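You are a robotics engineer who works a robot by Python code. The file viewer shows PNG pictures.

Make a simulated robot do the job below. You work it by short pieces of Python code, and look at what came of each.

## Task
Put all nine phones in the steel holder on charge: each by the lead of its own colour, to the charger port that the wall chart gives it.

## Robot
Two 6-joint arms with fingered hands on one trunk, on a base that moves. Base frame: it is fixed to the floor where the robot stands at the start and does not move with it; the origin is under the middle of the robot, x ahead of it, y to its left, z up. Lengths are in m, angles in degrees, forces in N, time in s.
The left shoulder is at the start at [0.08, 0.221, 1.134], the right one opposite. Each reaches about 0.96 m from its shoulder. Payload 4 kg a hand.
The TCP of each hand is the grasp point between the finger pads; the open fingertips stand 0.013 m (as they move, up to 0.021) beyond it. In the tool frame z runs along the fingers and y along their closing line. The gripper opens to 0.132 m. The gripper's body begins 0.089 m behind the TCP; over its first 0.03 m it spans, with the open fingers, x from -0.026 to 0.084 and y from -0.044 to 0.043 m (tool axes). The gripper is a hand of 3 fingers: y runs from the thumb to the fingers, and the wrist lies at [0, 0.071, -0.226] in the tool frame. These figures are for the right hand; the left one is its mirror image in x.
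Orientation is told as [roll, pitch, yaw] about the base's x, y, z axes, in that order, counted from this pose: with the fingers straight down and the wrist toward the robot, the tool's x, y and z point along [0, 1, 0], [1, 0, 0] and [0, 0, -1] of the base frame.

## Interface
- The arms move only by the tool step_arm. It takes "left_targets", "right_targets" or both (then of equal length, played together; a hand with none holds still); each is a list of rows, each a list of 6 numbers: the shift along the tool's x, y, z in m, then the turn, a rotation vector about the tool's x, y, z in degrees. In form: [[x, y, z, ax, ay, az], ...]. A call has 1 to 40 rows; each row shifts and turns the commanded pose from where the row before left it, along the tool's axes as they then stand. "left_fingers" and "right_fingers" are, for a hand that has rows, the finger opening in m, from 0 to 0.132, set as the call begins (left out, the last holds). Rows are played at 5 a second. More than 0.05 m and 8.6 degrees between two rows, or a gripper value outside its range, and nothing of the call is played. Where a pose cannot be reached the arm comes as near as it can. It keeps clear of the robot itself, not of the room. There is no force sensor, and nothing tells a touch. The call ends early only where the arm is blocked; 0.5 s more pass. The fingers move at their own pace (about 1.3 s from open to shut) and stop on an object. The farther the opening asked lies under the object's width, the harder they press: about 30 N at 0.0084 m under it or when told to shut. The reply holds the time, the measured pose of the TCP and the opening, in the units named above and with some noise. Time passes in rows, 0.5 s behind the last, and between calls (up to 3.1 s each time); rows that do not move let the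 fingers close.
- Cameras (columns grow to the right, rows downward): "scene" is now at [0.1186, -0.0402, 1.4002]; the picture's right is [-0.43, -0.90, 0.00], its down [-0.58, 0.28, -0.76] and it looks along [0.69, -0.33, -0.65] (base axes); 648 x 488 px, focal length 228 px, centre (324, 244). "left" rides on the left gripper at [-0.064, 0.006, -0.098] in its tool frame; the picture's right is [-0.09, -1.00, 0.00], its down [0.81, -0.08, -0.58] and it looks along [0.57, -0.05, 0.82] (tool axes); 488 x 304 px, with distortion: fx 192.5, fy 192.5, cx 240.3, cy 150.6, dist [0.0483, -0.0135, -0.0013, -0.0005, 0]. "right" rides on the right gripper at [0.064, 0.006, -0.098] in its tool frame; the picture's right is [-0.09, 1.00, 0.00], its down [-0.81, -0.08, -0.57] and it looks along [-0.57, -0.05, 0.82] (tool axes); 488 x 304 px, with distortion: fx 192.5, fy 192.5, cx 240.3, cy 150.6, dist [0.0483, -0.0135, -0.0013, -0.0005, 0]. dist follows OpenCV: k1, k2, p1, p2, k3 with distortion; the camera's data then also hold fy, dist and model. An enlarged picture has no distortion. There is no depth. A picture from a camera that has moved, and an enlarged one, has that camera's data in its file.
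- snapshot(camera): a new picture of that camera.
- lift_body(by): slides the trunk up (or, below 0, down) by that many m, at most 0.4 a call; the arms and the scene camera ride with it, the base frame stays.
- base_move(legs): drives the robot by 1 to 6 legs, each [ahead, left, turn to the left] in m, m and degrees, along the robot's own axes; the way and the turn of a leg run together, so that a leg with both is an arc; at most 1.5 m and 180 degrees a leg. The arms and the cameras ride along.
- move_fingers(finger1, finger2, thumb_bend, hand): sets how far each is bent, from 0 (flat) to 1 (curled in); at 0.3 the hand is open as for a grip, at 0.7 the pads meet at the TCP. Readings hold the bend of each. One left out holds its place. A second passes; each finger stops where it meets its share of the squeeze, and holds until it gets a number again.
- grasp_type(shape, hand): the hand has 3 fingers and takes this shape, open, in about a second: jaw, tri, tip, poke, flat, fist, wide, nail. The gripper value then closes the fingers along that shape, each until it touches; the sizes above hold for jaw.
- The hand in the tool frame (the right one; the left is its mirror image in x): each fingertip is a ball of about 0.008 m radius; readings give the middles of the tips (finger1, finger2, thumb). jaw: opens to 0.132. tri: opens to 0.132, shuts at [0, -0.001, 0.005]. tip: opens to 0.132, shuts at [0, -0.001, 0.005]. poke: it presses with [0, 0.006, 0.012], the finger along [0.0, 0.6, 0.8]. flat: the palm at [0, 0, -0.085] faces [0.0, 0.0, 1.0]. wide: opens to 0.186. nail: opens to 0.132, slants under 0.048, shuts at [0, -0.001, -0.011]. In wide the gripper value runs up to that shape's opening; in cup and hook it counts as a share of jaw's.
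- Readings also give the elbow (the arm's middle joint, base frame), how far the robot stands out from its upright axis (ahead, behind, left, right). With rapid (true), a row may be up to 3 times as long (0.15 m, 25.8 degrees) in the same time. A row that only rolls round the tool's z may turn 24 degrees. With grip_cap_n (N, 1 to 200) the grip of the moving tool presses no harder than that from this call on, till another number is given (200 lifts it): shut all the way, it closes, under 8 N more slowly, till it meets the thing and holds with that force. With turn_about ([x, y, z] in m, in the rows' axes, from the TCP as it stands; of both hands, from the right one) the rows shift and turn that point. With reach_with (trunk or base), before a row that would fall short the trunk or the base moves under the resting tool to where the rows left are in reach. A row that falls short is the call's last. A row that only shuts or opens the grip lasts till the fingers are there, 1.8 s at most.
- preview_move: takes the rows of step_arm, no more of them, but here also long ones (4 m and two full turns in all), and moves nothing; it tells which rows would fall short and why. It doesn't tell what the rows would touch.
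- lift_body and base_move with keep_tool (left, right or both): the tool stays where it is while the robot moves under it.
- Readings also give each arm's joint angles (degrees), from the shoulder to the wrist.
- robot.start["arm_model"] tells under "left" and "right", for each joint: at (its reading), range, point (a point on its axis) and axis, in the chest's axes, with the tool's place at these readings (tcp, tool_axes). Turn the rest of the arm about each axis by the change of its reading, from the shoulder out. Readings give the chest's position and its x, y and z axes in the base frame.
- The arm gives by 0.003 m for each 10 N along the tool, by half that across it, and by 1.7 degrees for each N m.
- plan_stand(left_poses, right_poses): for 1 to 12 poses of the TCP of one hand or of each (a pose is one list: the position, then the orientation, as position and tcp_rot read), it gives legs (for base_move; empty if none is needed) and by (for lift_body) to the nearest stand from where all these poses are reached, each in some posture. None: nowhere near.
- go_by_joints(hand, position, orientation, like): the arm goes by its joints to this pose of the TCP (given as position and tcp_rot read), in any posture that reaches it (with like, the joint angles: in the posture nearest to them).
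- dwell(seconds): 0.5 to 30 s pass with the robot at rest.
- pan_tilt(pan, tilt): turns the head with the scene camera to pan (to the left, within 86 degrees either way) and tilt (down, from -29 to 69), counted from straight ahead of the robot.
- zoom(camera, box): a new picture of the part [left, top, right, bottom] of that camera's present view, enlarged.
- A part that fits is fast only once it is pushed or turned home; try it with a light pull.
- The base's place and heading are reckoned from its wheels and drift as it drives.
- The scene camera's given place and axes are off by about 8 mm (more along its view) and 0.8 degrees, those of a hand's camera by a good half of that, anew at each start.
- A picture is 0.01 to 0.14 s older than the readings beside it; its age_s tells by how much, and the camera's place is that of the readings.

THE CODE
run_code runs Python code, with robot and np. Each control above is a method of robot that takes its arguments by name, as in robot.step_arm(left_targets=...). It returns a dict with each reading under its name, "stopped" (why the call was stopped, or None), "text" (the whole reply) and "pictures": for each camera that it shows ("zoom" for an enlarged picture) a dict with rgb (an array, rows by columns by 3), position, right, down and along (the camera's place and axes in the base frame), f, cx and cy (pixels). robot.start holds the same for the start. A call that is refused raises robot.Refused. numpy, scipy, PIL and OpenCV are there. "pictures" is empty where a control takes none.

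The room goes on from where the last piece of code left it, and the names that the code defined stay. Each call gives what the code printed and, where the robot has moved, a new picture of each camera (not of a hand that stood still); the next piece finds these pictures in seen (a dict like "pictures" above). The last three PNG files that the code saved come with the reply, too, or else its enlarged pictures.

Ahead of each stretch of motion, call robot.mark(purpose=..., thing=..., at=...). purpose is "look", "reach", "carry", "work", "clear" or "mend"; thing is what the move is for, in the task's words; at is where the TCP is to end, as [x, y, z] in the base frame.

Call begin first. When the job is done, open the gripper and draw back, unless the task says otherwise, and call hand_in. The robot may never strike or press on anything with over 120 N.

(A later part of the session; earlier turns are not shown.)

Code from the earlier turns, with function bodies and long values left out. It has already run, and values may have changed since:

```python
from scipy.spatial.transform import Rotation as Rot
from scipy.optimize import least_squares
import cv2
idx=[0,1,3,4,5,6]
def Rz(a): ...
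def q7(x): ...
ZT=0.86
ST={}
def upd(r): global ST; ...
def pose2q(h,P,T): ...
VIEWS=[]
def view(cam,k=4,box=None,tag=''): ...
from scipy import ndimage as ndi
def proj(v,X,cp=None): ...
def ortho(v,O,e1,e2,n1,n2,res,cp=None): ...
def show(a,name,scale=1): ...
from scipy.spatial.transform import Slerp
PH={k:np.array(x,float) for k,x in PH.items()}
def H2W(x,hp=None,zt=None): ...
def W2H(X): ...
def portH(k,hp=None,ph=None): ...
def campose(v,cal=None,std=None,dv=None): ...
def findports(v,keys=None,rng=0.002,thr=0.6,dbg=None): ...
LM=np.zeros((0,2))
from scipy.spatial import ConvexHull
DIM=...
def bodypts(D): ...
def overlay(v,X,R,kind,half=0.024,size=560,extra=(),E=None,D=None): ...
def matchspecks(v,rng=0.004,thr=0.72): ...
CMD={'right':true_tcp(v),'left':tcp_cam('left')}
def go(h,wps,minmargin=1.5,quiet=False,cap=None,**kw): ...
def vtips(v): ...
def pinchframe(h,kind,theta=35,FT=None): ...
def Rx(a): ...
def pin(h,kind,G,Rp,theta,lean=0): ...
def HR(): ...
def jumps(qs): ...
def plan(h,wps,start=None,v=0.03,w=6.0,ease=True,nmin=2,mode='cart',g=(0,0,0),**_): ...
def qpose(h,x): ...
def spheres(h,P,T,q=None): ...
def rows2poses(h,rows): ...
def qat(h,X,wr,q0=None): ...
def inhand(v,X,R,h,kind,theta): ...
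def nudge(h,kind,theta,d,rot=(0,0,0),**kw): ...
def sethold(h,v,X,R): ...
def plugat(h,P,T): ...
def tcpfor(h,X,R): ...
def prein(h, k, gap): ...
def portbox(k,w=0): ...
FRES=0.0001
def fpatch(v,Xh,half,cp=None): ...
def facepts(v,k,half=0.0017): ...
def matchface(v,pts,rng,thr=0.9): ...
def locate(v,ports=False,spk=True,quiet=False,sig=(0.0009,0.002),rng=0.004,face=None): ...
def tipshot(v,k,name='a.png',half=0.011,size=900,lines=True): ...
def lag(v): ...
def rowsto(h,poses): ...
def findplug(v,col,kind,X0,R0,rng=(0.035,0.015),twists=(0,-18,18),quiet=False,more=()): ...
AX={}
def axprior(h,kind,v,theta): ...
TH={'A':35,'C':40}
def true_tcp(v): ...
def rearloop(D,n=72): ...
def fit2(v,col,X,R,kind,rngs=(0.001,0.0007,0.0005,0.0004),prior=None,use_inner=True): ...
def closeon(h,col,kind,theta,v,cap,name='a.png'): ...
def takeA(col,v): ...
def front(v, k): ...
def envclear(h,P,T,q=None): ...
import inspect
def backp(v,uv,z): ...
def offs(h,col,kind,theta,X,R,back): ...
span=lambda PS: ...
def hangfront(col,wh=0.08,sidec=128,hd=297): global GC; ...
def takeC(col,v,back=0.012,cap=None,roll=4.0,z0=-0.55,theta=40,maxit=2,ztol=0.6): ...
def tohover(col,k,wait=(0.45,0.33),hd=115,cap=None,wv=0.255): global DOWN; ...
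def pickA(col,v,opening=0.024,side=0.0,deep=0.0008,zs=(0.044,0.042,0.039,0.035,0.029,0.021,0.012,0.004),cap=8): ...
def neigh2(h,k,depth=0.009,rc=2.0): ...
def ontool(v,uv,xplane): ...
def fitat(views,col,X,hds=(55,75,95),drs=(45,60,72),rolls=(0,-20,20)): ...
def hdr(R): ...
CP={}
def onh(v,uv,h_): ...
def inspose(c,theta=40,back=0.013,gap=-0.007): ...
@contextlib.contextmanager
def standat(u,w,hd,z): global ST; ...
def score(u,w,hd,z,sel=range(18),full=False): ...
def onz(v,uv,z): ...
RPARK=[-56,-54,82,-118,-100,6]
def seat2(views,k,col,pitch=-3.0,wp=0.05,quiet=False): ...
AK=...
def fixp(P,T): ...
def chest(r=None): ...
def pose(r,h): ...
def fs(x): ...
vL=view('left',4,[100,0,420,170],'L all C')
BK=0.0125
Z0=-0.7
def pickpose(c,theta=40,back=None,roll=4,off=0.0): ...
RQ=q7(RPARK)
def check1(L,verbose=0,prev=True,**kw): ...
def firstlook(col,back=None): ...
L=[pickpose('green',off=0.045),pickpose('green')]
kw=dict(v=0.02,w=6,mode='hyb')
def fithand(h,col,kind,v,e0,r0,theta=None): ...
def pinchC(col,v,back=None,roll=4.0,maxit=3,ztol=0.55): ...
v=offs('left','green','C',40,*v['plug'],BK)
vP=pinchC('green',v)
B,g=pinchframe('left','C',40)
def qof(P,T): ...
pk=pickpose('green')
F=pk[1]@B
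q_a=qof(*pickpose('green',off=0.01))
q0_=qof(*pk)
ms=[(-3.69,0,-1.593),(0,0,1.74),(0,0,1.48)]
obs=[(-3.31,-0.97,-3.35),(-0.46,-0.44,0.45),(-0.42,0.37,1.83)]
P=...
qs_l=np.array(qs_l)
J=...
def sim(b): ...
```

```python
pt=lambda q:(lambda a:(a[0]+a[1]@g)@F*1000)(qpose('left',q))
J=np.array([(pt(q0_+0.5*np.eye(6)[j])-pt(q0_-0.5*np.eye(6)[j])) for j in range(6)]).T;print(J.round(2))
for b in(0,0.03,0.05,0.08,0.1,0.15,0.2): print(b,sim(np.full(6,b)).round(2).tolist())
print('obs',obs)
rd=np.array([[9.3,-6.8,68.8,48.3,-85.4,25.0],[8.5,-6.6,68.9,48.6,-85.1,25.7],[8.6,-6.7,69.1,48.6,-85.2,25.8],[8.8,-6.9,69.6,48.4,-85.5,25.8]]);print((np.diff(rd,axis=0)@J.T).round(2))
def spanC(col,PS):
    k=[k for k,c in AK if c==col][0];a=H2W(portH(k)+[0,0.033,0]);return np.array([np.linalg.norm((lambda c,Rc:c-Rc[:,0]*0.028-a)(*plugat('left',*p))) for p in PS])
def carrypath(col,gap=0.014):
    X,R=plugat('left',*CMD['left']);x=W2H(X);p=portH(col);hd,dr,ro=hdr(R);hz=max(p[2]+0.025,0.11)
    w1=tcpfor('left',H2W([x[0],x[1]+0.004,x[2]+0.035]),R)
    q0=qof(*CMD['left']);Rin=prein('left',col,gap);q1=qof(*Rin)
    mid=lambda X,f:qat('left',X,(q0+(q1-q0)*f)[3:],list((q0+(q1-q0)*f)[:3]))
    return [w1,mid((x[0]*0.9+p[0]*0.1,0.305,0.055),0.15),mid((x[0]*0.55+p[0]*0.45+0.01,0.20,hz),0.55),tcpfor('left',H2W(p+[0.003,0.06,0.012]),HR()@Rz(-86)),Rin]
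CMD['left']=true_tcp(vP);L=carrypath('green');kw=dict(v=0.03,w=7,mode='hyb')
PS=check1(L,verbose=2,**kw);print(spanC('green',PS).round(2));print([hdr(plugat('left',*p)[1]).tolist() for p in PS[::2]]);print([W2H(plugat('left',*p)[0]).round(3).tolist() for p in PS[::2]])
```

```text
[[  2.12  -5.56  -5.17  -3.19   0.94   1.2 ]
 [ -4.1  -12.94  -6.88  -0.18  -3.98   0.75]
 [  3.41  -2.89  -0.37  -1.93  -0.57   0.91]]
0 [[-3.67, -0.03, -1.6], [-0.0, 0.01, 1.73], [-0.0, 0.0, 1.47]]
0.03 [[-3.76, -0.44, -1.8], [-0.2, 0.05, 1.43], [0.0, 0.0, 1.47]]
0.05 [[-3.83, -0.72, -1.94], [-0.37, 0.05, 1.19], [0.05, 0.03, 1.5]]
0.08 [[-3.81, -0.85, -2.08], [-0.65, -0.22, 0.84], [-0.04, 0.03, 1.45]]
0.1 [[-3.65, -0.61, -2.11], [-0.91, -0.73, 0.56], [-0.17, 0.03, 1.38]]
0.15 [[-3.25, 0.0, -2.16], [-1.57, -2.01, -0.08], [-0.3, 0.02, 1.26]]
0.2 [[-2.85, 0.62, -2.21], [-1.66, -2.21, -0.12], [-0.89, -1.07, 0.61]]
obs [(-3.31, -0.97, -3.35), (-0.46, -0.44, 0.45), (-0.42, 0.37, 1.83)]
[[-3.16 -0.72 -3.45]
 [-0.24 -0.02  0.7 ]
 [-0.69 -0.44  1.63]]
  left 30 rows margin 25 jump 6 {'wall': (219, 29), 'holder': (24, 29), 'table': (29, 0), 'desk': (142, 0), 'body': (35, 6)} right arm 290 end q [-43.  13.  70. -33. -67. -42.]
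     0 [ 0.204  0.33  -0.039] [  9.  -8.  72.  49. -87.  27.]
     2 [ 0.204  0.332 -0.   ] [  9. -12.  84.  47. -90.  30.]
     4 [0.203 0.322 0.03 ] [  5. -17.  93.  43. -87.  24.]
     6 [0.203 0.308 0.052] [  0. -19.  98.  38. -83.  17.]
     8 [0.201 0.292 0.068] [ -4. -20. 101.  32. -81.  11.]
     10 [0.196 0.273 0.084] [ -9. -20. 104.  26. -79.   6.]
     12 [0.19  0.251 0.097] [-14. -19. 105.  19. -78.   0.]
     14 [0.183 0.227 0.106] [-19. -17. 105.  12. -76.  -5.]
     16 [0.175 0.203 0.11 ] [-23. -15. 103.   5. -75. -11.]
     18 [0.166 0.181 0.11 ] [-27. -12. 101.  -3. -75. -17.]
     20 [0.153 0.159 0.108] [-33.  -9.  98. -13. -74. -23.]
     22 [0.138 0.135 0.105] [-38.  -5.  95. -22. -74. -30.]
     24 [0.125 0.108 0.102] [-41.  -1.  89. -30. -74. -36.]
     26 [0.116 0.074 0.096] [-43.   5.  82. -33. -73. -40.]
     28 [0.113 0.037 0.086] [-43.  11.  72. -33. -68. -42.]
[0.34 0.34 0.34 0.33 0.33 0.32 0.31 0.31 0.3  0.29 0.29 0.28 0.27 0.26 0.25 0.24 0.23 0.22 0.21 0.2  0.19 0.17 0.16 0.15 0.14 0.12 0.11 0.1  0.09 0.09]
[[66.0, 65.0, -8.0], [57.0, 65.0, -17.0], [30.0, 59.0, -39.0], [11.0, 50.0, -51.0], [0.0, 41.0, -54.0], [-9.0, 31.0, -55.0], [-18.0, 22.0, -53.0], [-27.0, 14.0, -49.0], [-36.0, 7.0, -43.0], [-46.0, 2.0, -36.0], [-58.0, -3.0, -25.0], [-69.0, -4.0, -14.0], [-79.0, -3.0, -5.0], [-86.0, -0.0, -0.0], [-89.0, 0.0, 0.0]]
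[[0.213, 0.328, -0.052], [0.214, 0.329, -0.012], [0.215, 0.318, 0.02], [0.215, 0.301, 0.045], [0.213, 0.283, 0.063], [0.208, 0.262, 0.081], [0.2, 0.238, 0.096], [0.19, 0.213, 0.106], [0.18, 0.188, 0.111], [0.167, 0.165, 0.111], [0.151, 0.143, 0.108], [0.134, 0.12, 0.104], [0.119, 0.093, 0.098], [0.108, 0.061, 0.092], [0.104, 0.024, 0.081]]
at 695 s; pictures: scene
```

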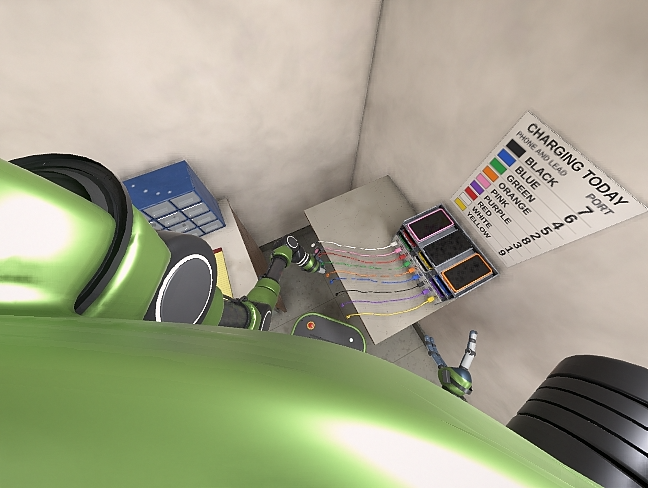

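```python
PB=np.full(6,0.09);PS_=np.sign(qs_l[-1]-qs_l[-2])*PB;PLOG=[]
_step=robot.step_arm
def lstep(rows,**kw):
    """left-arm rows, with the joints' play tracked"""
    global PS_
    q=qof(*CMD['left']);ps=rows2poses('left',np.array(rows));s=PS_.copy()
    for p in ps: q2=qof(*p);s=np.clip(s+q2-q,-PB,PB);q=q2
    r0=np.array(ST['left_joint angles'])[idx];qc=qof(*CMD['left'])
    upd(robot.step_arm(left_targets=np.array(rows).tolist(),**kw))
    PLOG.append(dict(dq=q-qc,s0=PS_.copy(),s1=s,dr=np.array(ST['left_joint angles'])[idx]-r0,n=len(rows)));PS_=s;CMD['left']=ps[-1]
    if ST['stopped']: print('STOPPED',ST['stopped']);CMD['left']=pose(ST,'left');raise RuntimeError('stopped')
def goL(L,minmargin=3,**kw):
    rows,mg,qs=plan('left',L,start=CMD['left'],**kw);assert min(mg)>minmargin
    for i in range(0,len(rows),40): lstep(rows[i:i+40])
def fine(P,T,n=1,rest=1,**kw):
    """small move from the true pose CMD to P,T, the play taken up"""
    q0=qof(*CMD['left']);dq=qof(P,T)-q0
    s1=np.where(np.abs(dq)>0.03,np.sign(dq)*PB,PS_);Pc,Tc=qpose('left',q0+dq+s1-PS_);P0,T0=CMD['left'];sl=Slerp([0,1],Rot.from_matrix([T0,Tc]))
    rows,_=rowsto('left',[(P0+(Pc-P0)*(i+1)/n,sl((i+1)/n).as_matrix()) for i in range(n)]);lstep(rows+[[0]*6]*rest,**kw);CMD['left']=(P,T)
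def nudgeL(d,rot=(0,0,0)):
    P,T=CMD['left'];B,g=pinchframe('left','C',40);F=T@B;o=P+T@g+F@np.array(d)/1000;T2=F@Rot.from_rotvec(np.radians(rot)).as_matrix()@B.T
    fine(o-T2@g,T2,n=int(max(1,np.ceil(np.linalg.norm(d)/4),np.ceil(np.linalg.norm(rot)/4))))
def carrypath(col,gap=0.014):
    X,R=plugat('left',*CMD['left']);x=W2H(X);p=portH(col);hz=max(p[2]+0.025,0.11)
    w1=tcpfor('left',H2W([x[0]-0.002,x[1]-0.003,x[2]+0.035]),R)
    q0=qof(*CMD['left']);Rin=prein('left',col,gap);q1=qof(*Rin)
    mid=lambda X,f:qat('left',X,(q0+(q1-q0)*f)[3:],list((q0+(q1-q0)*f)[:3]))
    return [w1,mid((x[0]*0.9+p[0]*0.1,0.298,0.05),0.15),mid((x[0]*0.55+p[0]*0.45+0.01,0.20,hz),0.55),tcpfor('left',H2W(p+[0.003,0.06,0.012]),HR()@Rz(-86)),Rin]
L=carrypath('green');kw=dict(v=0.03,w=7,mode='hyb');PS=check1(L,**kw);print(spanC('green',PS).round(3)[:8])
robot.mark(purpose='carry',thing='green lead, phone-end plug to the green phone',at=L[-1][0].round(3).tolist())
goL(L,**kw);print(ST['left_gripper_width'],ST['t'])
v=view('left',4,[28,0,428,290],'L green phone');locate(v,ports=True);show(v['rgb'][::-1,::-1],'a.png',1)
```

```text
left 30 rows margin 26 jump 6 {'wall': (219, 29), 'holder': (24, 29), 'table': (25, 1), 'desk': (144, 0), 'body': (41, 7)} right arm 290 end q [-43.  13.  70. -33. -67. -42.]
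[0.337 0.332 0.327 0.322 0.317 0.312 0.307 0.302]
0.0083 701.1
locate L green phone 6 [] 0 med 0.06 dv [-1.29  2.36  0.5 ] [ 0.01 -0.06 -0.03] sd [0.27 0.39 0.36]
at 701 s; pictures: scene, left, a.png
```

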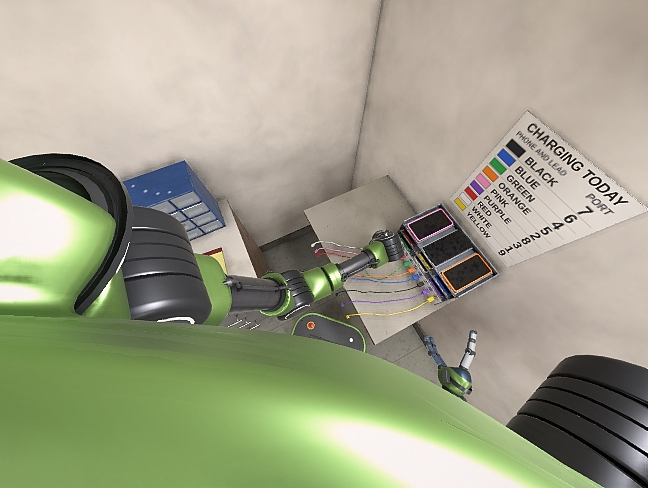

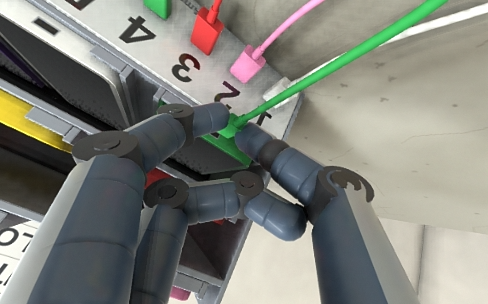

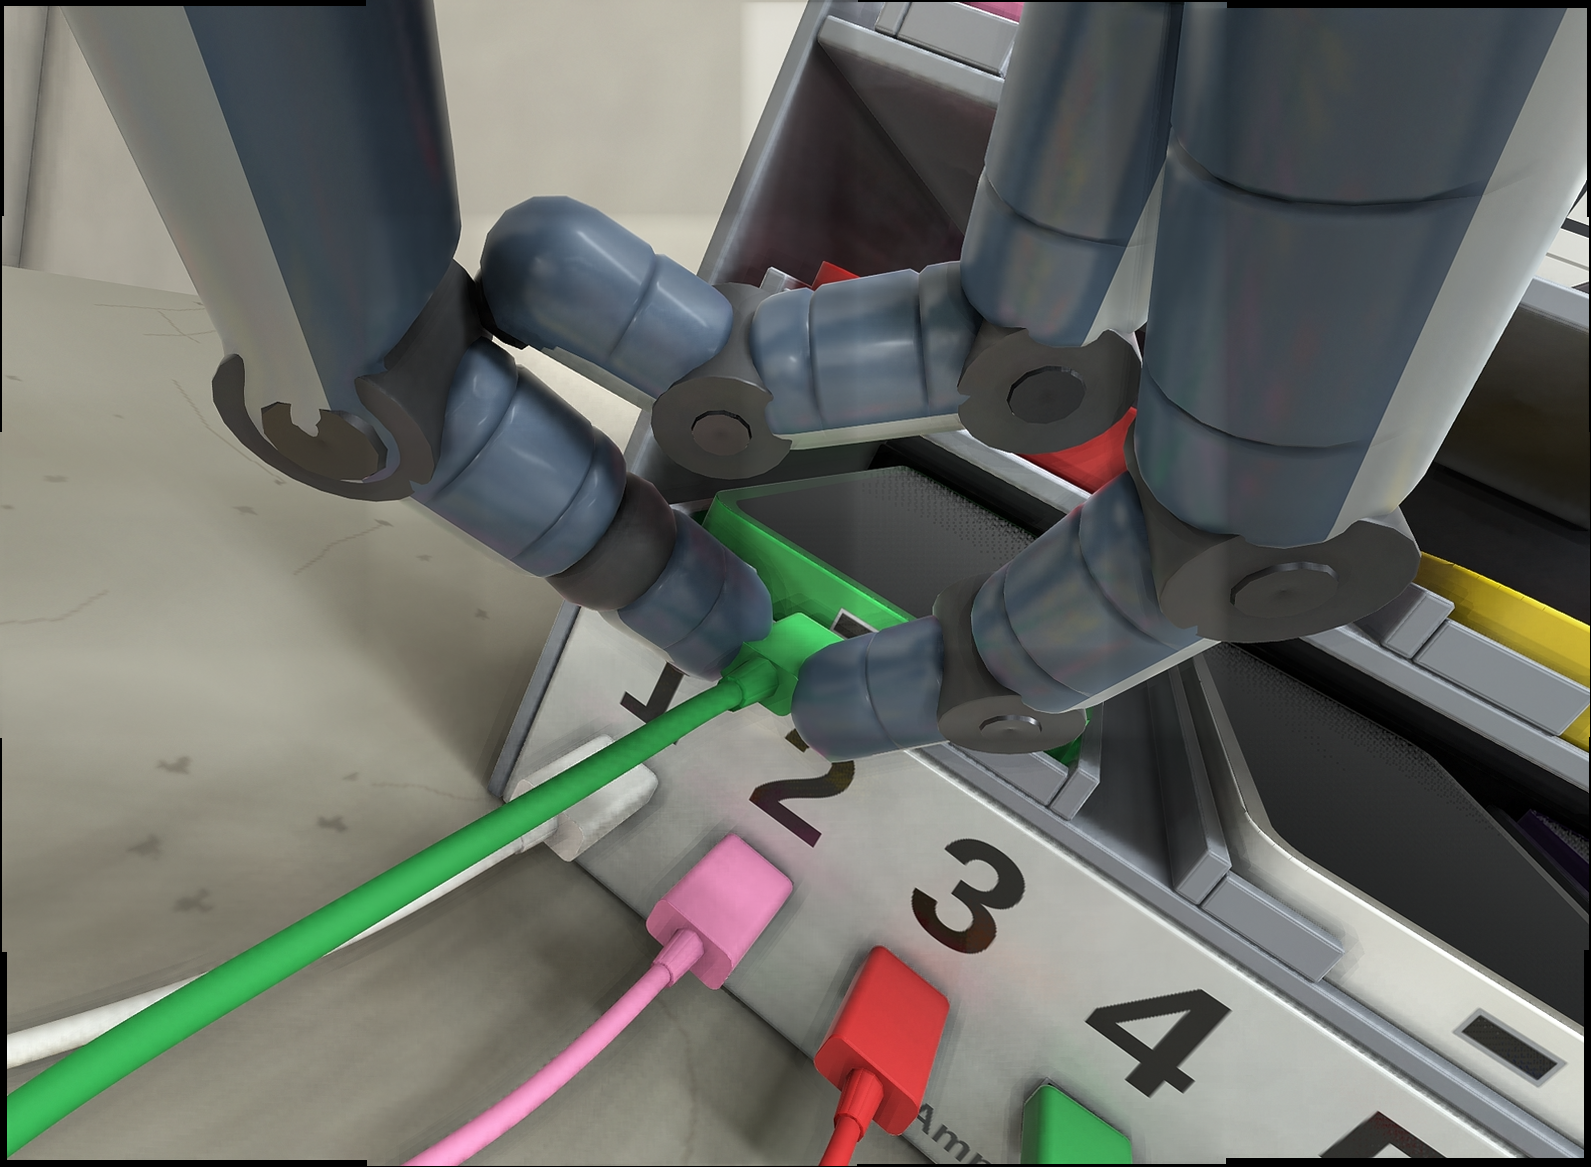

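```python
v1=v
v6=view('left',6,[190,100,271,151],'L green close');v6['dv']=v1['dv']
X,R=plugat('left',*true_tcp(v1))
show(np.hstack([overlay(v6,X,R,'C',half=0.02,size=700,extra=[portbox('green')]),v6['rgb'][::-1,::-1].repeat(2,0).repeat(2,1)[:700,150:850] if False else overlay(v6,X+R[:,0]*0,R,'C',half=0.02,size=700,D=dict(DIM['C'],L=0.02,W=0.0002,H=0.0002,r=0.00005,tw=0.0001,th=0.0001))]),'a.png',1)
FR=FRES;print(FRES)
show(np.hstack([fpatch(v1,portH('white'),0.010),fpatch(v1,portH('green'),0.010)]),'b.png',2)
findports(v1,None,rng=0.004,dbg=[]) if False else None
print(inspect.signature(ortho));print([(a['id'],a['tag']) for a in VIEWS if a.get('cam')=='right' and len(a.get('po',{}))>0])
```

```text
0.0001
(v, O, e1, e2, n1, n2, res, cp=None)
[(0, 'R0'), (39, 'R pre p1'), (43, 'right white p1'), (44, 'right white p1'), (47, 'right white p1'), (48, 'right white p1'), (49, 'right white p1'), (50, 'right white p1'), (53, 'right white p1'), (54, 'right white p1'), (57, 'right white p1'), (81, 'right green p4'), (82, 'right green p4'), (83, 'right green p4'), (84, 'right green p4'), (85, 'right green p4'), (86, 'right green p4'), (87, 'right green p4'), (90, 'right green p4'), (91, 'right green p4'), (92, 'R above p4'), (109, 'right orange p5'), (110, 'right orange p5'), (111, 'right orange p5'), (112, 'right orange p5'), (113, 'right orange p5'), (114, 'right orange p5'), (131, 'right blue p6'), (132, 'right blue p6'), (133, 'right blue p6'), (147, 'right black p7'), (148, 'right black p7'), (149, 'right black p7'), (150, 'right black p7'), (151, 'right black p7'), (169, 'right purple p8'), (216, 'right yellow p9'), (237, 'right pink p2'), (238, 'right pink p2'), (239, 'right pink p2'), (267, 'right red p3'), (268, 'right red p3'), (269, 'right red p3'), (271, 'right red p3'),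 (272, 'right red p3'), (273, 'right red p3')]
at 701 s; pictures: a.png, b.png
```

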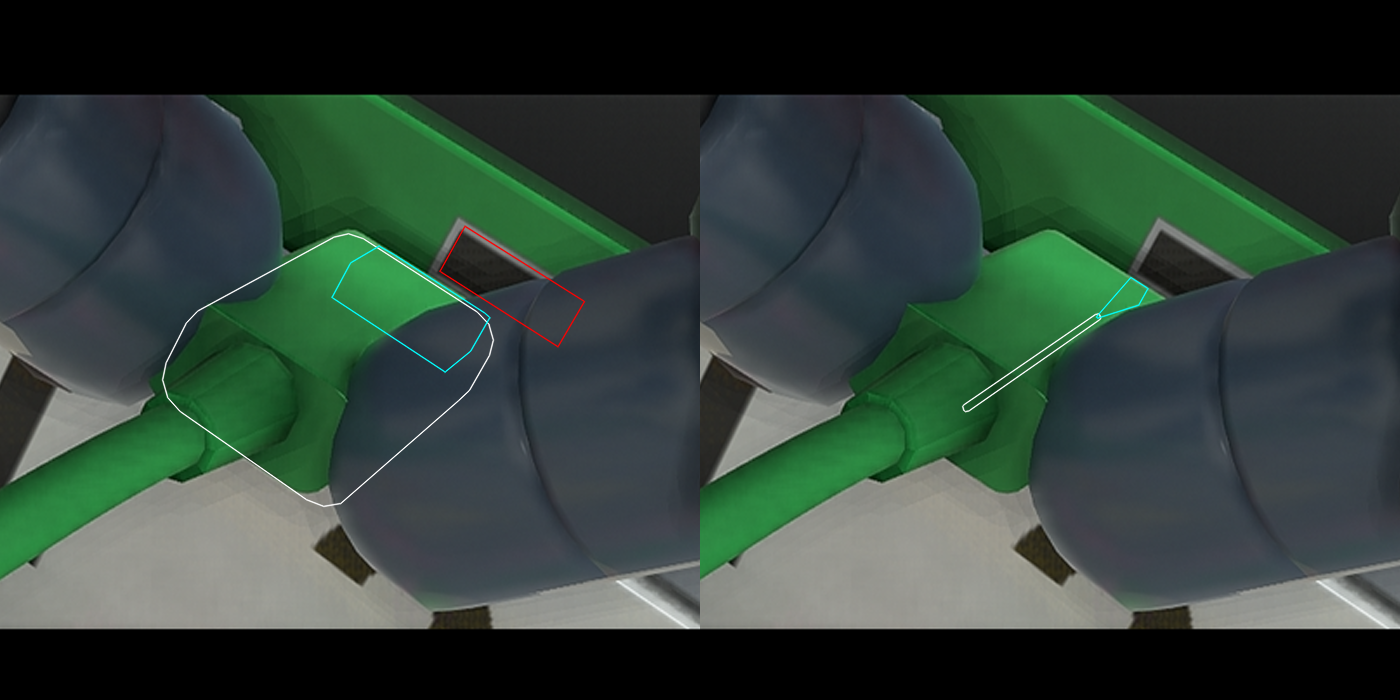

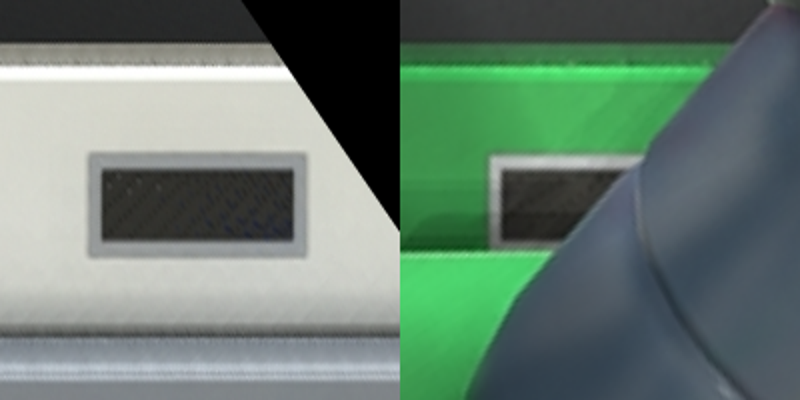

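```python
vf=[a for a in VIEWS if a.get('tag')=='L far yellow C'][0];vp=[a for a in VIEWS if a.get('tag')=='left pre pink C'][0]
REL=dict(r0=0.0024,r1=0.0021,ln=0.008,rc=0.00175)
def rings(v,X,R,rel,size=600,half=0.019):
    im=overlay(v,X,R,'C',half=half,size=size,extra=[[X+R@[-0.02-s,r*np.cos(a),r*np.sin(a)] for a in np.linspace(0,2*np.pi,40)] for s,r in((0,rel['r0']),(rel['ln'],rel['r1']),(rel['ln'],rel['rc']))]);return im
show(np.hstack([rings(vf,*vf['plug'],REL,half=0.023),rings(vp,*vp['plug'],REL)]),'a.png',1.2)
```

```text
at 701 s; pictures: a.png
```

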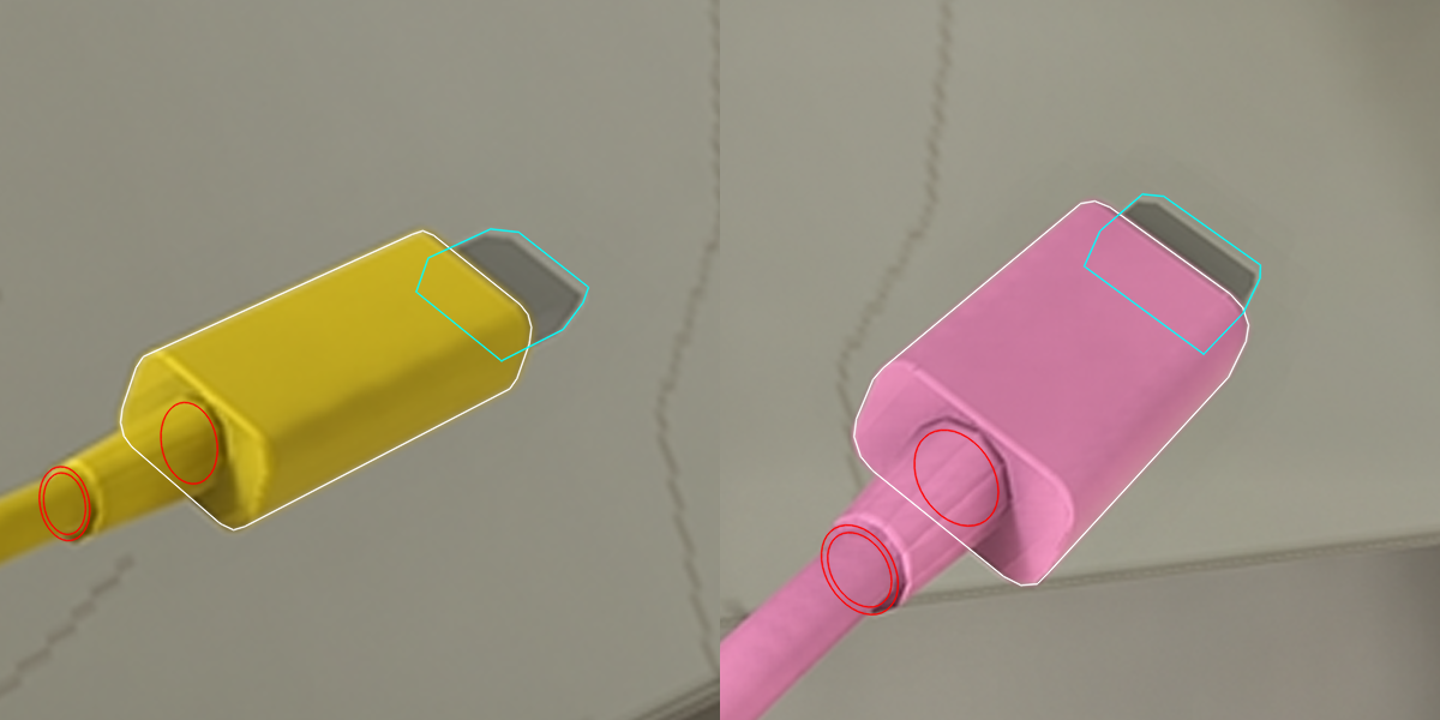

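```python
REL=dict(r0=0.00285,r1=0.00215,ln=0.007)
def padmask(v):
    if 'pm' in v: return v['pm']
    im=cv2.GaussianBlur(v['rgb'],(0,0),1).astype(np.float32);r,g,b=im[...,0],im[...,1],im[...,2];m=np.zeros(im.shape[:2],np.uint8)
    if v['cam']=='left':
        cp=campose(v);P,T=true_tcp(v);ft=np.array(v['st']['left_fingertips'])
        for tip,d in((ft[0],np.array([0,0.69,-0.72])),(ft[2],np.array([0,-0.45,-0.89]))):
            for s in np.arange(0,0.03,0.002):
                c=P+T@(tip+d*s);uv=proj(v,c,cp);cv2.circle(m,tuple(int(a) for a in uv),int(0.0098*v['f']/np.linalg.norm(c-cp[0])/(((c-cp[0])@cp[1][:,2])/np.linalg.norm(c-cp[0]))),1,-1)
        col=(b>r*1.1+1)&(b>g*0.97)&(b<r*2.1+8)&(g>r*0.95)
        m=(m>0)&col;m=cv2.morphologyEx(m.astype(np.uint8),cv2.MORPH_OPEN,np.ones((5,5),np.uint8));m=cv2.morphologyEx(m,cv2.MORPH_CLOSE,np.ones((9,9),np.uint8))
    v['pm']=cv2.distanceTransform(1-m,cv2.DIST_L2,3);return v['pm']
def featC(v,X,R,cp,rel):
    D=DIM['C'];o=R.T@(cp[0]-X);BP=bodypts(D);pr=lambda Pl:proj(v,X+Pl@R.T,cp);out=[]
    uv=pr(BP);hv=ConvexHull(uv).vertices;px=v['f']/((X-R[:,0]*0.012-cp[0])@cp[1][:,2]);Pl=[];Tl=[]
    for a,b in zip(hv,np.roll(hv,-1)):
        n=int(np.linalg.norm(uv[b]-uv[a])/px/0.0004+0.5)
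        for t in (np.arange(n)+0.5)/max(n,1): Pl.append(BP[a]*(1-t)+BP[b]*t);Tl.append(BP[b]-BP[a])
    ty=[0]*len(Pl);P2,N2=rearloop(D)
    if o[0]<-0.03:
        d=o-P2;ok=(N2*d).sum(1)/np.linalg.norm(d,axis=1)>0.12;Pl+=list(P2[ok]);Tl+=list(np.cross([1,0,0],N2[ok]));ty+=[1]*ok.sum()
    Pl=np.array(Pl);Tl=np.array(Tl);ty=np.array(ty);d=Pl-o;d/=np.linalg.norm(d,axis=1)[:,None];ok=np.ones(len(Pl),bool)
    for s in np.arange(0,0.022,0.001):
        c=np.array([-0.02-s,0,0]);r=rel['r0']+(rel['r1']-rel['r0'])*min(s/rel['ln'],1)+0.0002+max(0,s-rel['ln'])*0.08;t=(c[0]-o[0])/d[:,0];ok&=np.linalg.norm(o+d*t[:,None]-c,axis=1)>r
    Pl,Tl,ty=list(Pl[ok]),list(Tl[ok]),list(ty[ok]);a0=np.arctan2(o[2],o[1]);rho=np.hypot(o[1],o[2]);k=(rel['r0']-rel['r1'])/rel['ln']
    da=np.arccos(np.clip((rel['r0']-k*(-0.02-o[0]))/rho,-1,1));ring=lambda s,a:np.array([-0.02-s,(rel['r0']-k*s)*np.cos(a),(rel['r0']-k*s)*np.sin(a)])
    for sg in(1,-1):
        for s in np.linspace(0.1,0.9,9)*rel['ln']: Pl.append(ring(s,a0+sg*da));Tl.append(ring(s+0.001,a0+sg*da)-ring(s,a0+sg*da));ty.append(2)
    if o[0]<-0.03:
        for a in np.linspace(-da*0.9,da*0.9,18): Pl.append(ring(0,a0+a));Tl.append(np.array([0,-np.sin(a0+a),np.cos(a0+a)]));ty.append(3)
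        for a in np.linspace(-1.4,1.4,12): Pl.append(ring(rel['ln'],a0+a));Tl.append(np.array([0,-np.sin(a0+a),np.cos(a0+a)]));ty.append(4)
    Pl,Tl,ty=np.array(Pl),np.array(Tl),np.array(ty);uv=pr(Pl);t=pr(Pl+Tl/np.linalg.norm(Tl,axis=1)[:,None]*1e-4)-uv;t/=np.linalg.norm(t,axis=1)[:,None]
    H_,W_=v['rgb'].shape[:2];ok=(uv[:,0]>8)&(uv[:,0]<W_-8)&(uv[:,1]>8)&(uv[:,1]<H_-8)
    return Pl[ok],uv[ok],t[ok],ty[ok],px
def search(v,uv,t,px,rng):
    N=np.c_[t[:,1],-t[:,0]];m=int(rng*px)+4;k=np.arange(-m,m+1)
    if 'lg' not in v: v['lg']=np.log(v['rgb'].astype(np.float32)+20)
    G=(uv[:,None]+N[:,None]*k[None,:,None]-0.5).astype(np.float32);w=px*0.00025
    c=np.mean([cv2.remap(v['lg'],*(lambda g:(g[...,0],g[...,1]))(G+(t[:,None]*s*w).astype(np.float32)),cv2.INTER_LINEAR,borderMode=cv2.BORDER_REPLICATE) for s in(-1,-0.5,0,0.5,1)],0)
    sg=max(0.9,px*0.0001);g=np.linalg.norm(ndi.gaussian_filter1d(c,sg,axis=1,order=1),axis=2)*sg*2.5
    sw=np.sqrt(g)*np.exp(-0.5*(k/(rng*px*0.9))**2)*(g>=ndi.maximum_filter1d(g,3,axis=1));sw[:,:2]=0;sw[:,-2:]=0;j=sw.argmax(1).clip(1,len(k)-2);i=np.arange(len(j))
    a,b,c_=g[i,j-1],g[i,j],g[i,j+1];off=k[j]+np.clip(0.5*(a-c_)/np.minimum(a-2*b+c_,-1e-6),-0.6,0.6);u2=uv+N*off[:,None]
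    dm=padmask(v);f=lambda p:dm[p[:,1].astype(int).clip(0,dm.shape[0]-1),p[:,0].astype(int).clip(0,dm.shape[1]-1)]
    vis=f(uv)>0;ok=(b>0.07)&(sw.max(1)>0)&(f(u2)>px*0.00035)&vis
    return N,u2,ok,np.clip(b/0.25,0.4,1),vis
def fitC(v,X,R,prior=None,rngs=(0.0012,0.0008,0.0005,0.0004),rel=None):
    rel=rel or REL;cp=campose(v);c=np.array([-0.01,0,0])
    for rng in rngs:
        Pl,uv,t,ty,px=featC(v,X,R,cp,rel);N,u2,ok,st,vis=search(v,uv,t,px,rng);nv=int(vis.sum());Pl,N,u2,ty=Pl[ok],N[ok],u2[ok],ty[ok];w=np.array([1,0.8,0.6,0.55,0.4])[ty]*st[ok]
        def un(x):
            R2=R@Rot.from_rotvec(x[3:]/20).as_matrix();return X+R@(x[:3]/1000+c)-R2@c,R2
        def f(x):
            X2,R2=un(x);f.e=((proj(v,X2+Pl@R2.T,cp)-u2)*N).sum(1)/px*1000;return np.r_[f.e*w,prior(X2,R2) if prior else [],x*0.02]
        s=least_squares(f,np.zeros(6),loss='cauchy',f_scale=max(0.06,rng*130));X,R=un(s.x);f(s.x)
    e=np.abs(f.e);good=e<0.16;v['E']=(None,None,None,None,u2[good]);fitC.last=(ty,f.e,Pl,N,u2,px)
    return X,R,dict(vis=nv,inl=[int((good&(ty==i)).sum()) for i in range(5)],score=round(float((w*np.exp(-0.5*(e/0.12)**2)).sum()),1))
hv_=[a for a in VIEWS if a.get('cam')=='left' and 'plug' in a and (a['tag'].endswith(' C') and ('pre' in a['tag'] or 'round' in a['tag'])) and a['stand']>=1][-22::2]
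for r0 in(0.0027,0.00285,0.003):
    o=[]
    for r1,ln in((0.00205,0.007),(0.0022,0.007),(0.00205,0.0066),(0.0022,0.0066),(0.0022,0.0074)):
        sc=0
        for a in hv_: sc+=fitC(a,*a['plug'],rngs=(0.0005,0.0004),rel=dict(r0=r0,r1=r1,ln=ln))[2]['score']
        o.append(round(sc))
    print(r0,o)
for a in hv_:
    X,R=a['plug'];X2,R2,info=fitC(a,X,R);print(a['tag'],((X2-X)@R*1000).round(2),np.degrees(Rot.from_matrix(R.T@R2).as_rotvec()).round(1),info)
```

```text
0.0027 [1343, 1351, 1328, 1346, 1366]
0.00285 [1361, 1375, 1344, 1367, 1390]
0.003 [1376, 1385, 1361, 1376, 1395]
left round yellow C [ 0.39  0.17 -0.25] [-0.6  0.   0.4] {'vis': 181, 'inl': [106, 18, 16, 10, 6], 'score': 120.6}
left round yellow C [ 0.1   0.1  -0.15] [-0.7  0.2  0.5] {'vis': 180, 'inl': [105, 17, 16, 9, 5], 'score': 121.3}
left round yellow C [ 0.52  0.19 -0.32] [-0.4  0.2  0.4] {'vis': 183, 'inl': [105, 14, 15, 15, 5], 'score': 123.1}
left round yellow C [ 0.58  0.2  -0.34] [-0.3  0.1  0.3] {'vis': 183, 'inl': [106, 13, 16, 13, 5], 'score': 121.1}
L pre pink C [-0.51 -0.13  0.43] [-0.3  0.2  0.1] {'vis': 203, 'inl': [126, 18, 8, 7, 10], 'score': 129.0}
left round pink C [-0.65 -0.09  0.25] [-0.5  0.1  0.6] {'vis': 179, 'inl': [104, 20, 16, 11, 6], 'score': 107.5}
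L pre red C [ 1.7   0.44 -1.23] [-0.4 -1.1 -0.2] {'vis': 202, 'inl': [126, 6, 8, 8, 1], 'score': 130.0}
left pre red C [ 0.31  0.06 -0.28] [0.7 0.2 0. ] {'vis': 201, 'inl': [121, 8, 8, 5, 3], 'score': 133.1}
left round red C [-0.23 -0.02  0.03] [-0.5  0.2  0.3] {'vis': 180, 'inl': [105, 22, 8, 16, 2], 'score': 127.0}
left round green C [0.   0.02 0.06] [-0.2 -0.   0.2] {'vis': 182, 'inl': [103, 27, 17, 18, 3], 'score': 129.8}
left round green C [0.   0.01 0.04] [-0.2 -0.1  0.1] {'vis': 178, 'inl': [97, 25, 17, 18, 3], 'score': 125.9}
at 701 s; pictures: none, as the robot has not moved
```

```python
best=[]
for r0 in(0.0029,0.003,0.0031):
    for r1 in(0.0021,0.0022,0.0023):
        for ln in(0.0072,0.0076,0.008):
            best.append((round(sum(fitC(a,*a['plug'],rngs=(0.0004,),rel=dict(r0=r0,r1=r1,ln=ln))[2]['score'] for a in hv_)),r0,r1,ln))
best.sort(reverse=True);print(best[:6]);REL=dict(r0=best[0][1],r1=best[0][2],ln=best[0][3])
def holdfit(v,X0,R0_,starts=((0,0,0),(0,1,0),(0,-1,0),(0,0,1),(0,0,-1),(0,1,1),(0,-1,-1),(0,1,-1),(0,-1,1)),wx=0.03,wr=(0.003,0.004,0.006),extra=None):
    def pr(X,R):
        a=np.r_[np.full(30,(X-X0)@R0_[:,0]*1000*wx),np.tile(np.degrees(Rot.from_matrix(R0_.T@R).as_rotvec())*wr,20)]
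        return a if extra is None else np.r_[a,extra(X,R)]
    res=[]
    for d in starts:
        try: X,R,info=fitC(v,X0+R0_@np.array(d)/1000,R0_,prior=pr);res.append((info['score']-4*np.sum(pr(X,R)**2),X,R,info,v['E']))
        except Exception as e: print(e)
    _,X,R,info,v['E']=max(res,key=lambda a:a[0]);return X,R,info
ims=[]
for a in [x for x in VIEWS if x.get('cam')=='left' and 'pinch' in x.get('tag','') and 'pre' in x][-7:]:
    e0,r0=a['pre'];P,T=true_tcp(a);B,g=pinchframe('left','C',40);F=T@B;o=P+T@g;mid=(vtips(a)[[0,2]].mean(0)-o)@F*1000
    X0=o+F@np.array([e0[0]+0.3*(e0[1]-mid[1]),mid[1],e0[2]-0.36*(mid[1]-e0[1])])/1000;Ra=F@Rot.from_rotvec(np.radians([r0[0]+6,r0[1],r0[2]])).as_matrix()
    X,R,info=holdfit(a,X0,Ra);print(a['tag'],[z.round(1) for z in inhand(a,X,R,'left','C',40)],'from',e0.round(1),r0.round(1),'balls',((vtips(a)-X)@R*1000).round(1)[[0,2]].tolist(),info)
    ims.append(overlay(a,X,R,'C',size=400,half=0.0135,E=a['E']));a['plug2']=(X,R)
ims.append(cv2.resize(np.dstack([(padmask(a)[::-1,::-1]==0)*255]*3).astype(np.uint8),(400,400)))
show(np.vstack([np.hstack(ims[:4]),np.hstack(ims[4:8])]),'a.png',1)
```

```text
[(1268, 0.003, 0.0022, 0.0076), (1268, 0.0029, 0.0022, 0.0076), (1257, 0.003, 0.0022, 0.0072), (1257, 0.0029, 0.0023, 0.0076), (1256, 0.003, 0.0021, 0.0076), (1255, 0.0029, 0.0022, 0.0072)]
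left pinch purple C [array([13.7, -0.7,  0.1]), array([ 1.8,  2. , -1.7])] from [14.1  0.4 -1. ] [0.7 1.8 0.6] balls [[-15.8, -10.4, -0.1], [-15.6, 14.0, -0.9]] {'vis': 111, 'inl': [45, 11, 11, 11, 9], 'score': 64.1}
left pinch yellow C [array([11.9, -1.3, -0.5]), array([ 4.7,  0.7, -1.6])] from [11.4  1.5 -1. ] [0.  0.2 0.2] balls [[-12.4, -11.0, 2.6], [-12.9, 12.8, -1.1]] {'vis': 147, 'inl': [53, 23, 18, 15, 7], 'score': 86.7}
left pinch yellow C [array([12.1, -3.2,  2.9]), array([ 6.5, -0.5,  0.6])] from [11.3  0.3  1.1] [-0.5  0.3  0.3] balls [[-11.1, -10.9, -0.8], [-11.3, 12.8, -2.9]] {'vis': 145, 'inl': [60, 19, 18, 14, 10], 'score': 89.1}
left pinch yellow C [array([13.1, -3.1,  2.5]), array([ 4.1, -0.4, -0.1])] from [12.3  0.3  0.3] [-3.9 -0.2  0.7] balls [[-12.2, -11.1, -1.5], [-13.1, 12.9, -1.0]] {'vis': 138, 'inl': [50, 15, 17, 14, 9], 'score': 76.8}
left pinch pink C [array([13.4, -3.3,  2. ]), array([ 5. , -0.2, -0. ])] from [12.4  0.3 -0.5] [-3.6  0.5 -0.2] balls [[-12.7, -11.0, -1.4], [-12.3, 12.6, -1.3]] {'vis': 124, 'inl': [47, 9, 16, 14, 11], 'score': 67.9}
left pinch red C [array([12.2, -2.5,  0.9]), array([ 3.6,  0. , -0.1])] from [11.5 -0.6 -0.5] [-4.7 -0.  -0.5] balls [[-10.9, -10.6, 0.1], [-12.0, 13.6, -0.3]] {'vis': 141, 'inl': [54, 21, 18, 13, 10], 'score': 81.5}
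left pinch green C [array([13.7, -3. , -0.2]), array([ 2.3,  0.5, -2.5])] from [12.6  1.  -1.4] [-2.3  1.3  0.4] balls [[-13.8, -9.9, -0.1], [-12.8, 12.0, 0.6]] {'vis': 114, 'inl': [41, 14, 17, 14, 10], 'score': 66.4}
at 701 s; pictures: a.png
```

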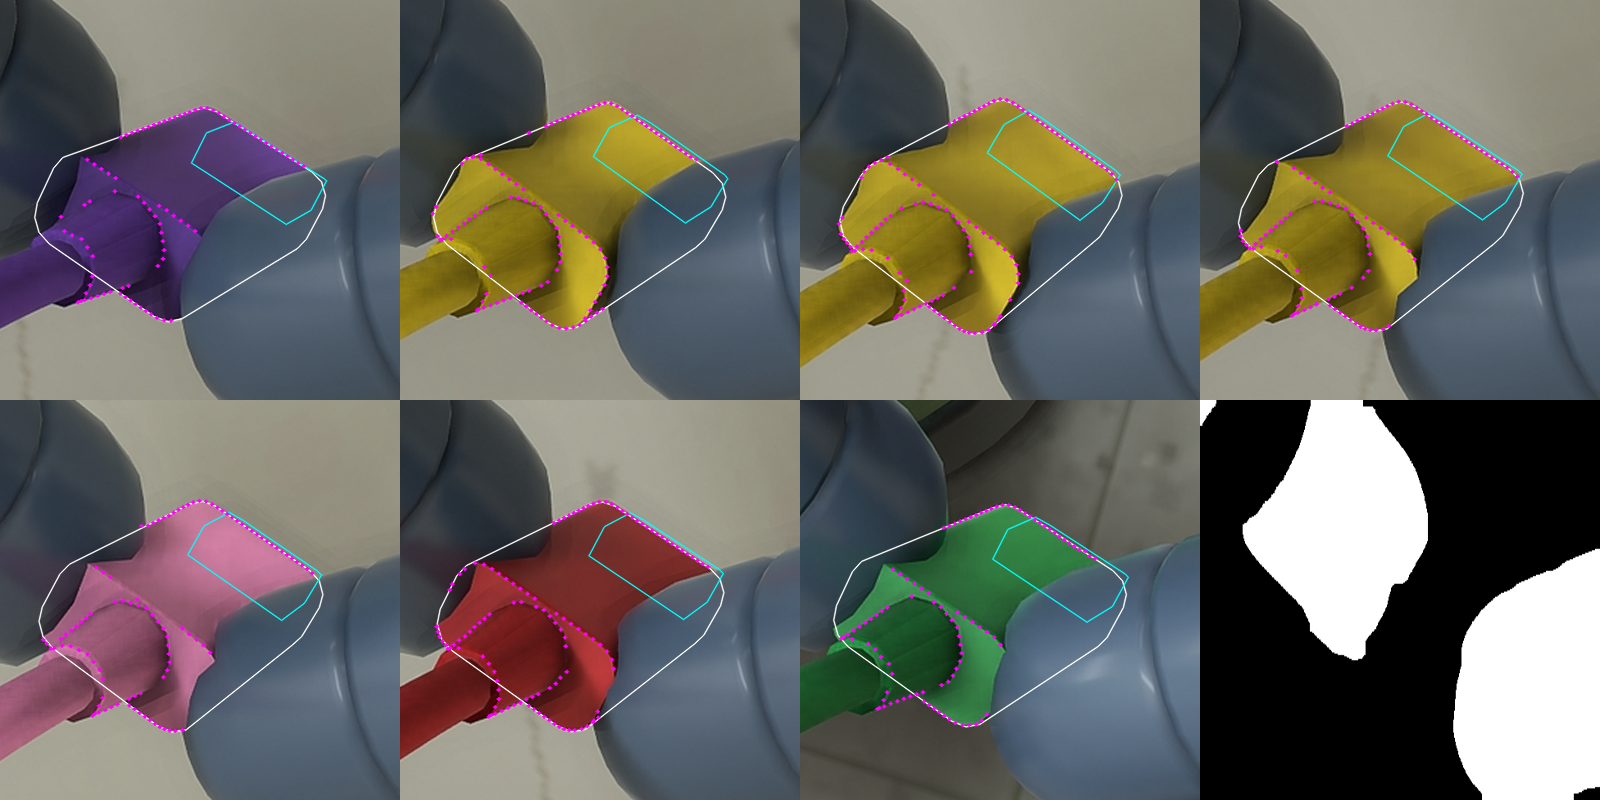

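```python
FALL=[]
for i in(237,267,81,109,131,147,169,216,39):
    a=VIEWS[i];n=0
    for X,t in facepts(a,'p1'):
        if X[2]>0.036 and all(np.linalg.norm(X-Y)>0.002 for Y,_ in FALL): FALL.append((X,t));n+=1
    print(a['tag'],a['sd'].round(2),n,end=' | ')
print(len(FALL));DONE=set()
def portedges(v,col,rng):
    cp=campose(v);c=portH(col);P=[];N=[];a,b=0.00478,0.0018
    for x in np.linspace(-a+0.0005,a-0.0005,14): P+=[(x,b),(x,-b)];N+=[(0,1),(0,-1)]
    for y in np.linspace(-b+0.0004,b-0.0004,7): P+=[(a,y),(-a,y)];N+=[(1,0),(-1,0)]
    P=np.array(P);N=np.array(N,float);k=np.arange(-rng-0.0007,rng+0.0013,0.00005);G=P[:,None]+N[:,None]*k[None,:,None]
    W_=lambda g:H2W(c+np.stack([g[...,0],0*g[...,0],g[...,1]],-1))
    Y=(H2W(c)-cp[0])@cp[1]
    if Y[2]<0.03 or v['f']/np.linalg.norm(Y)<2500: return []
    uv=(proj(v,W_(G),cp)-0.5).astype(np.float32);im=cv2.remap(v['rgb'],uv[...,0],uv[...,1],cv2.INTER_LINEAR).astype(np.float32);l=np.log(im.mean(2)+8);out=[]
    for i in range(len(P)):
        if im[i].sum(1).min()<3: continue
        best=None
        for j in range(12,len(k)-24):
            din,rim=im[i,j-11:j-3].mean(0),im[i,j+4:j+10].mean(0)
            if rim.mean()<1.6*din.mean()+6 or np.ptp(rim)>0.3*rim.mean()+4 or din[2]>din[0]*1.25+6: continue
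            ot=im[i,j+18:j+23].mean(0)
            if np.linalg.norm(np.log(ot+8)-np.log(rim+8))<0.15: continue
            s=l[i,j+1]-l[i,j-1]+0.3*(l[i,j+3]-l[i,j-3])
            if best is None or s>best[0]: best=(s,j,din.mean(),rim.mean())
        if best is None or best[0]<0.25: continue
        s,j,lo,hi=best;w=np.clip((hi-im[i,j-4:j+5].mean(1))/(hi-lo),0,1);off=k[j-4]-0.000025+w.sum()*0.00005
        out.append((W_(P[i]),HR()@[N[i,0],0,N[i,1]],proj(v,W_(P[i]+N[i]*off),cp)))
    return out
def locateC(v,col,extra=(),quiet=False,sig=(0.0009,0.002)):
    v['dv']=np.zeros(6);n=HR()[:,1]
    for it,rg in enumerate((0.0035,0.001,0.0005)):
        if it<2:
            matchspecks(v,rg if it==0 else 0.0012);fx,fu=matchface(v,list(FALL)+list(extra),min(rg,0.003) if it==0 else 0.0008,thr=0.88)
        pe={c:portedges(v,c,min(rg,0.0022)) for c in PH if c not in DONE};pe={c:e for c,e in pe.items() if len(e)>=5}
        X=np.vstack([np.c_[LM[v['spid']],np.full(len(v['spid']),ZT)],fx]);uv=np.vstack([v['sp'],fu]);sg=np.r_[np.full(len(v['spid']),0.0003),np.full(len(fx),0.00025)]
        E=[e for c in pe for e in pe[c]];es=np.array([0.00008 if c==col else 0.0005 for c in pe for e in pe[c]])
        if E: EX,EN,EU=[np.array([e[i] for e in E]) for i in range(3)]
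        def f(x):
            o,R=campose(v,dv=x/1000);Y=(X-o)@R;e=(Y[:,:2]/Y[:,2:]-(uv-[v['cx'],v['cy']])/v['f'])*Y[:,2:];f.e=np.linalg.norm(e,axis=1);r=[(e/sg[:,None]).ravel(),x/1000/np.repeat(sig,3)]
            if E:
                d=np.c_[(EU-[v['cx'],v['cy']])/v['f'],np.ones(len(EU))]@R.T;Q=o+d*(((EX-o)@n)/(d@n))[:,None];f.p=((Q-EX)*EN).sum(1);r.append(f.p/es)
            return np.concatenate(r)
        s=least_squares(f,v['dv']*1000,loss='soft_l1');s=least_squares(f,s.x,loss='cauchy',f_scale=2);v['dv']=s.x/1000;f(s.x)
    v['sd']=np.sqrt(np.diag(np.linalg.inv(s.jac.T@s.jac+1e-6*np.eye(6))))[:3];v.pop('fb',None);v.pop('pm',None);v['pe']={c:len(e) for c,e in pe.items()}
    if not quiet: print('   loc specks',len(v['spid']),'face',len(fx),'ports',v['pe'],'med',(np.median(f.e)*1000).round(2) if len(X) else None,(np.median(np.abs(f.p))*1000).round(2) if E else None,'dv',s.x[:3].round(1),np.degrees(s.x[3:]/1000).round(2),'sd',v['sd'].round(2))
    return true_tcp(v)
def measureC(col,seated=False,extra=(),name='a.png',starts=None,v=None):
    v=v or view('left',4,[28,0,428,290],f'left {col} phone');P,T=locateC(v,col,extra)
    v6=view('left',6,[197,103,278,154],'close');v6['dv']=v['dv'];v['v6']=v6
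    X0,Ra=plugat('left',P,T);Rp=HR()@Rz(-90);O=H2W(portH(col))
    X,R,info=holdfit(v6,X0,Ra,starts=starts or ((0,0,0),(0,0.7,0),(0,-0.7,0),(0,0,0.7),(0,0,-0.7)),wx=0.012 if seated else 0.03)
    dX=Ra.T@(X-X0)*1000;dR=np.degrees(Rot.from_matrix(Ra.T@R).as_rotvec());sethold('left',v,X,R)
    v['plug']=(X,R);v['tip']=Rp.T@(X+R[:,0]*0.007-O)*1000;v['ang']=np.degrees(Rot.from_matrix(Rp.T@R).as_rotvec());v['lag']=lag(v)
    print('   tip in/left/up',v['tip'].round(2),'ang',v['ang'].round(1),'| slip',dX.round(1),dR.round(1),'lag',v['lag'],'front',front(v,col),info,'t',ST['t'])
    if name:
        v6['plug']=(X,R);show(np.hstack([overlay(v6,X,R,'C',half=0.016,size=520,E=v6['E'],extra=[portbox(col)]),tipshot(v6,col,size=520,lines=False)]),name,1)
    return v
sethold('left',vP,*vP['plug2'])
v=measureC('green',v=v1)
```

```text
right pink p2 [0.09 0.16 0.09] 12 | right red p3 [0.13 0.21 0.13] 14 | right green p4 [0.1  0.21 0.04] 6 | right orange p5 [0.21 0.25 0.08] 7 | right blue p6 [0.19 0.24 0.07] 10 | right black p7 [0.32 0.24 0.07] 7 | right purple p8 [0.32 0.29 0.19] 9 | right yellow p9 [0.3  0.28 0.26] 8 | Traceback (most recent call last):
  File "code275", line 6, in <module>
    print(a['tag'],a['sd'].round(2),n,end=' | ')
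                   ~^^^^^^
KeyError: 'sd'
at 701 s; pictures: none, as the robot has not moved
```

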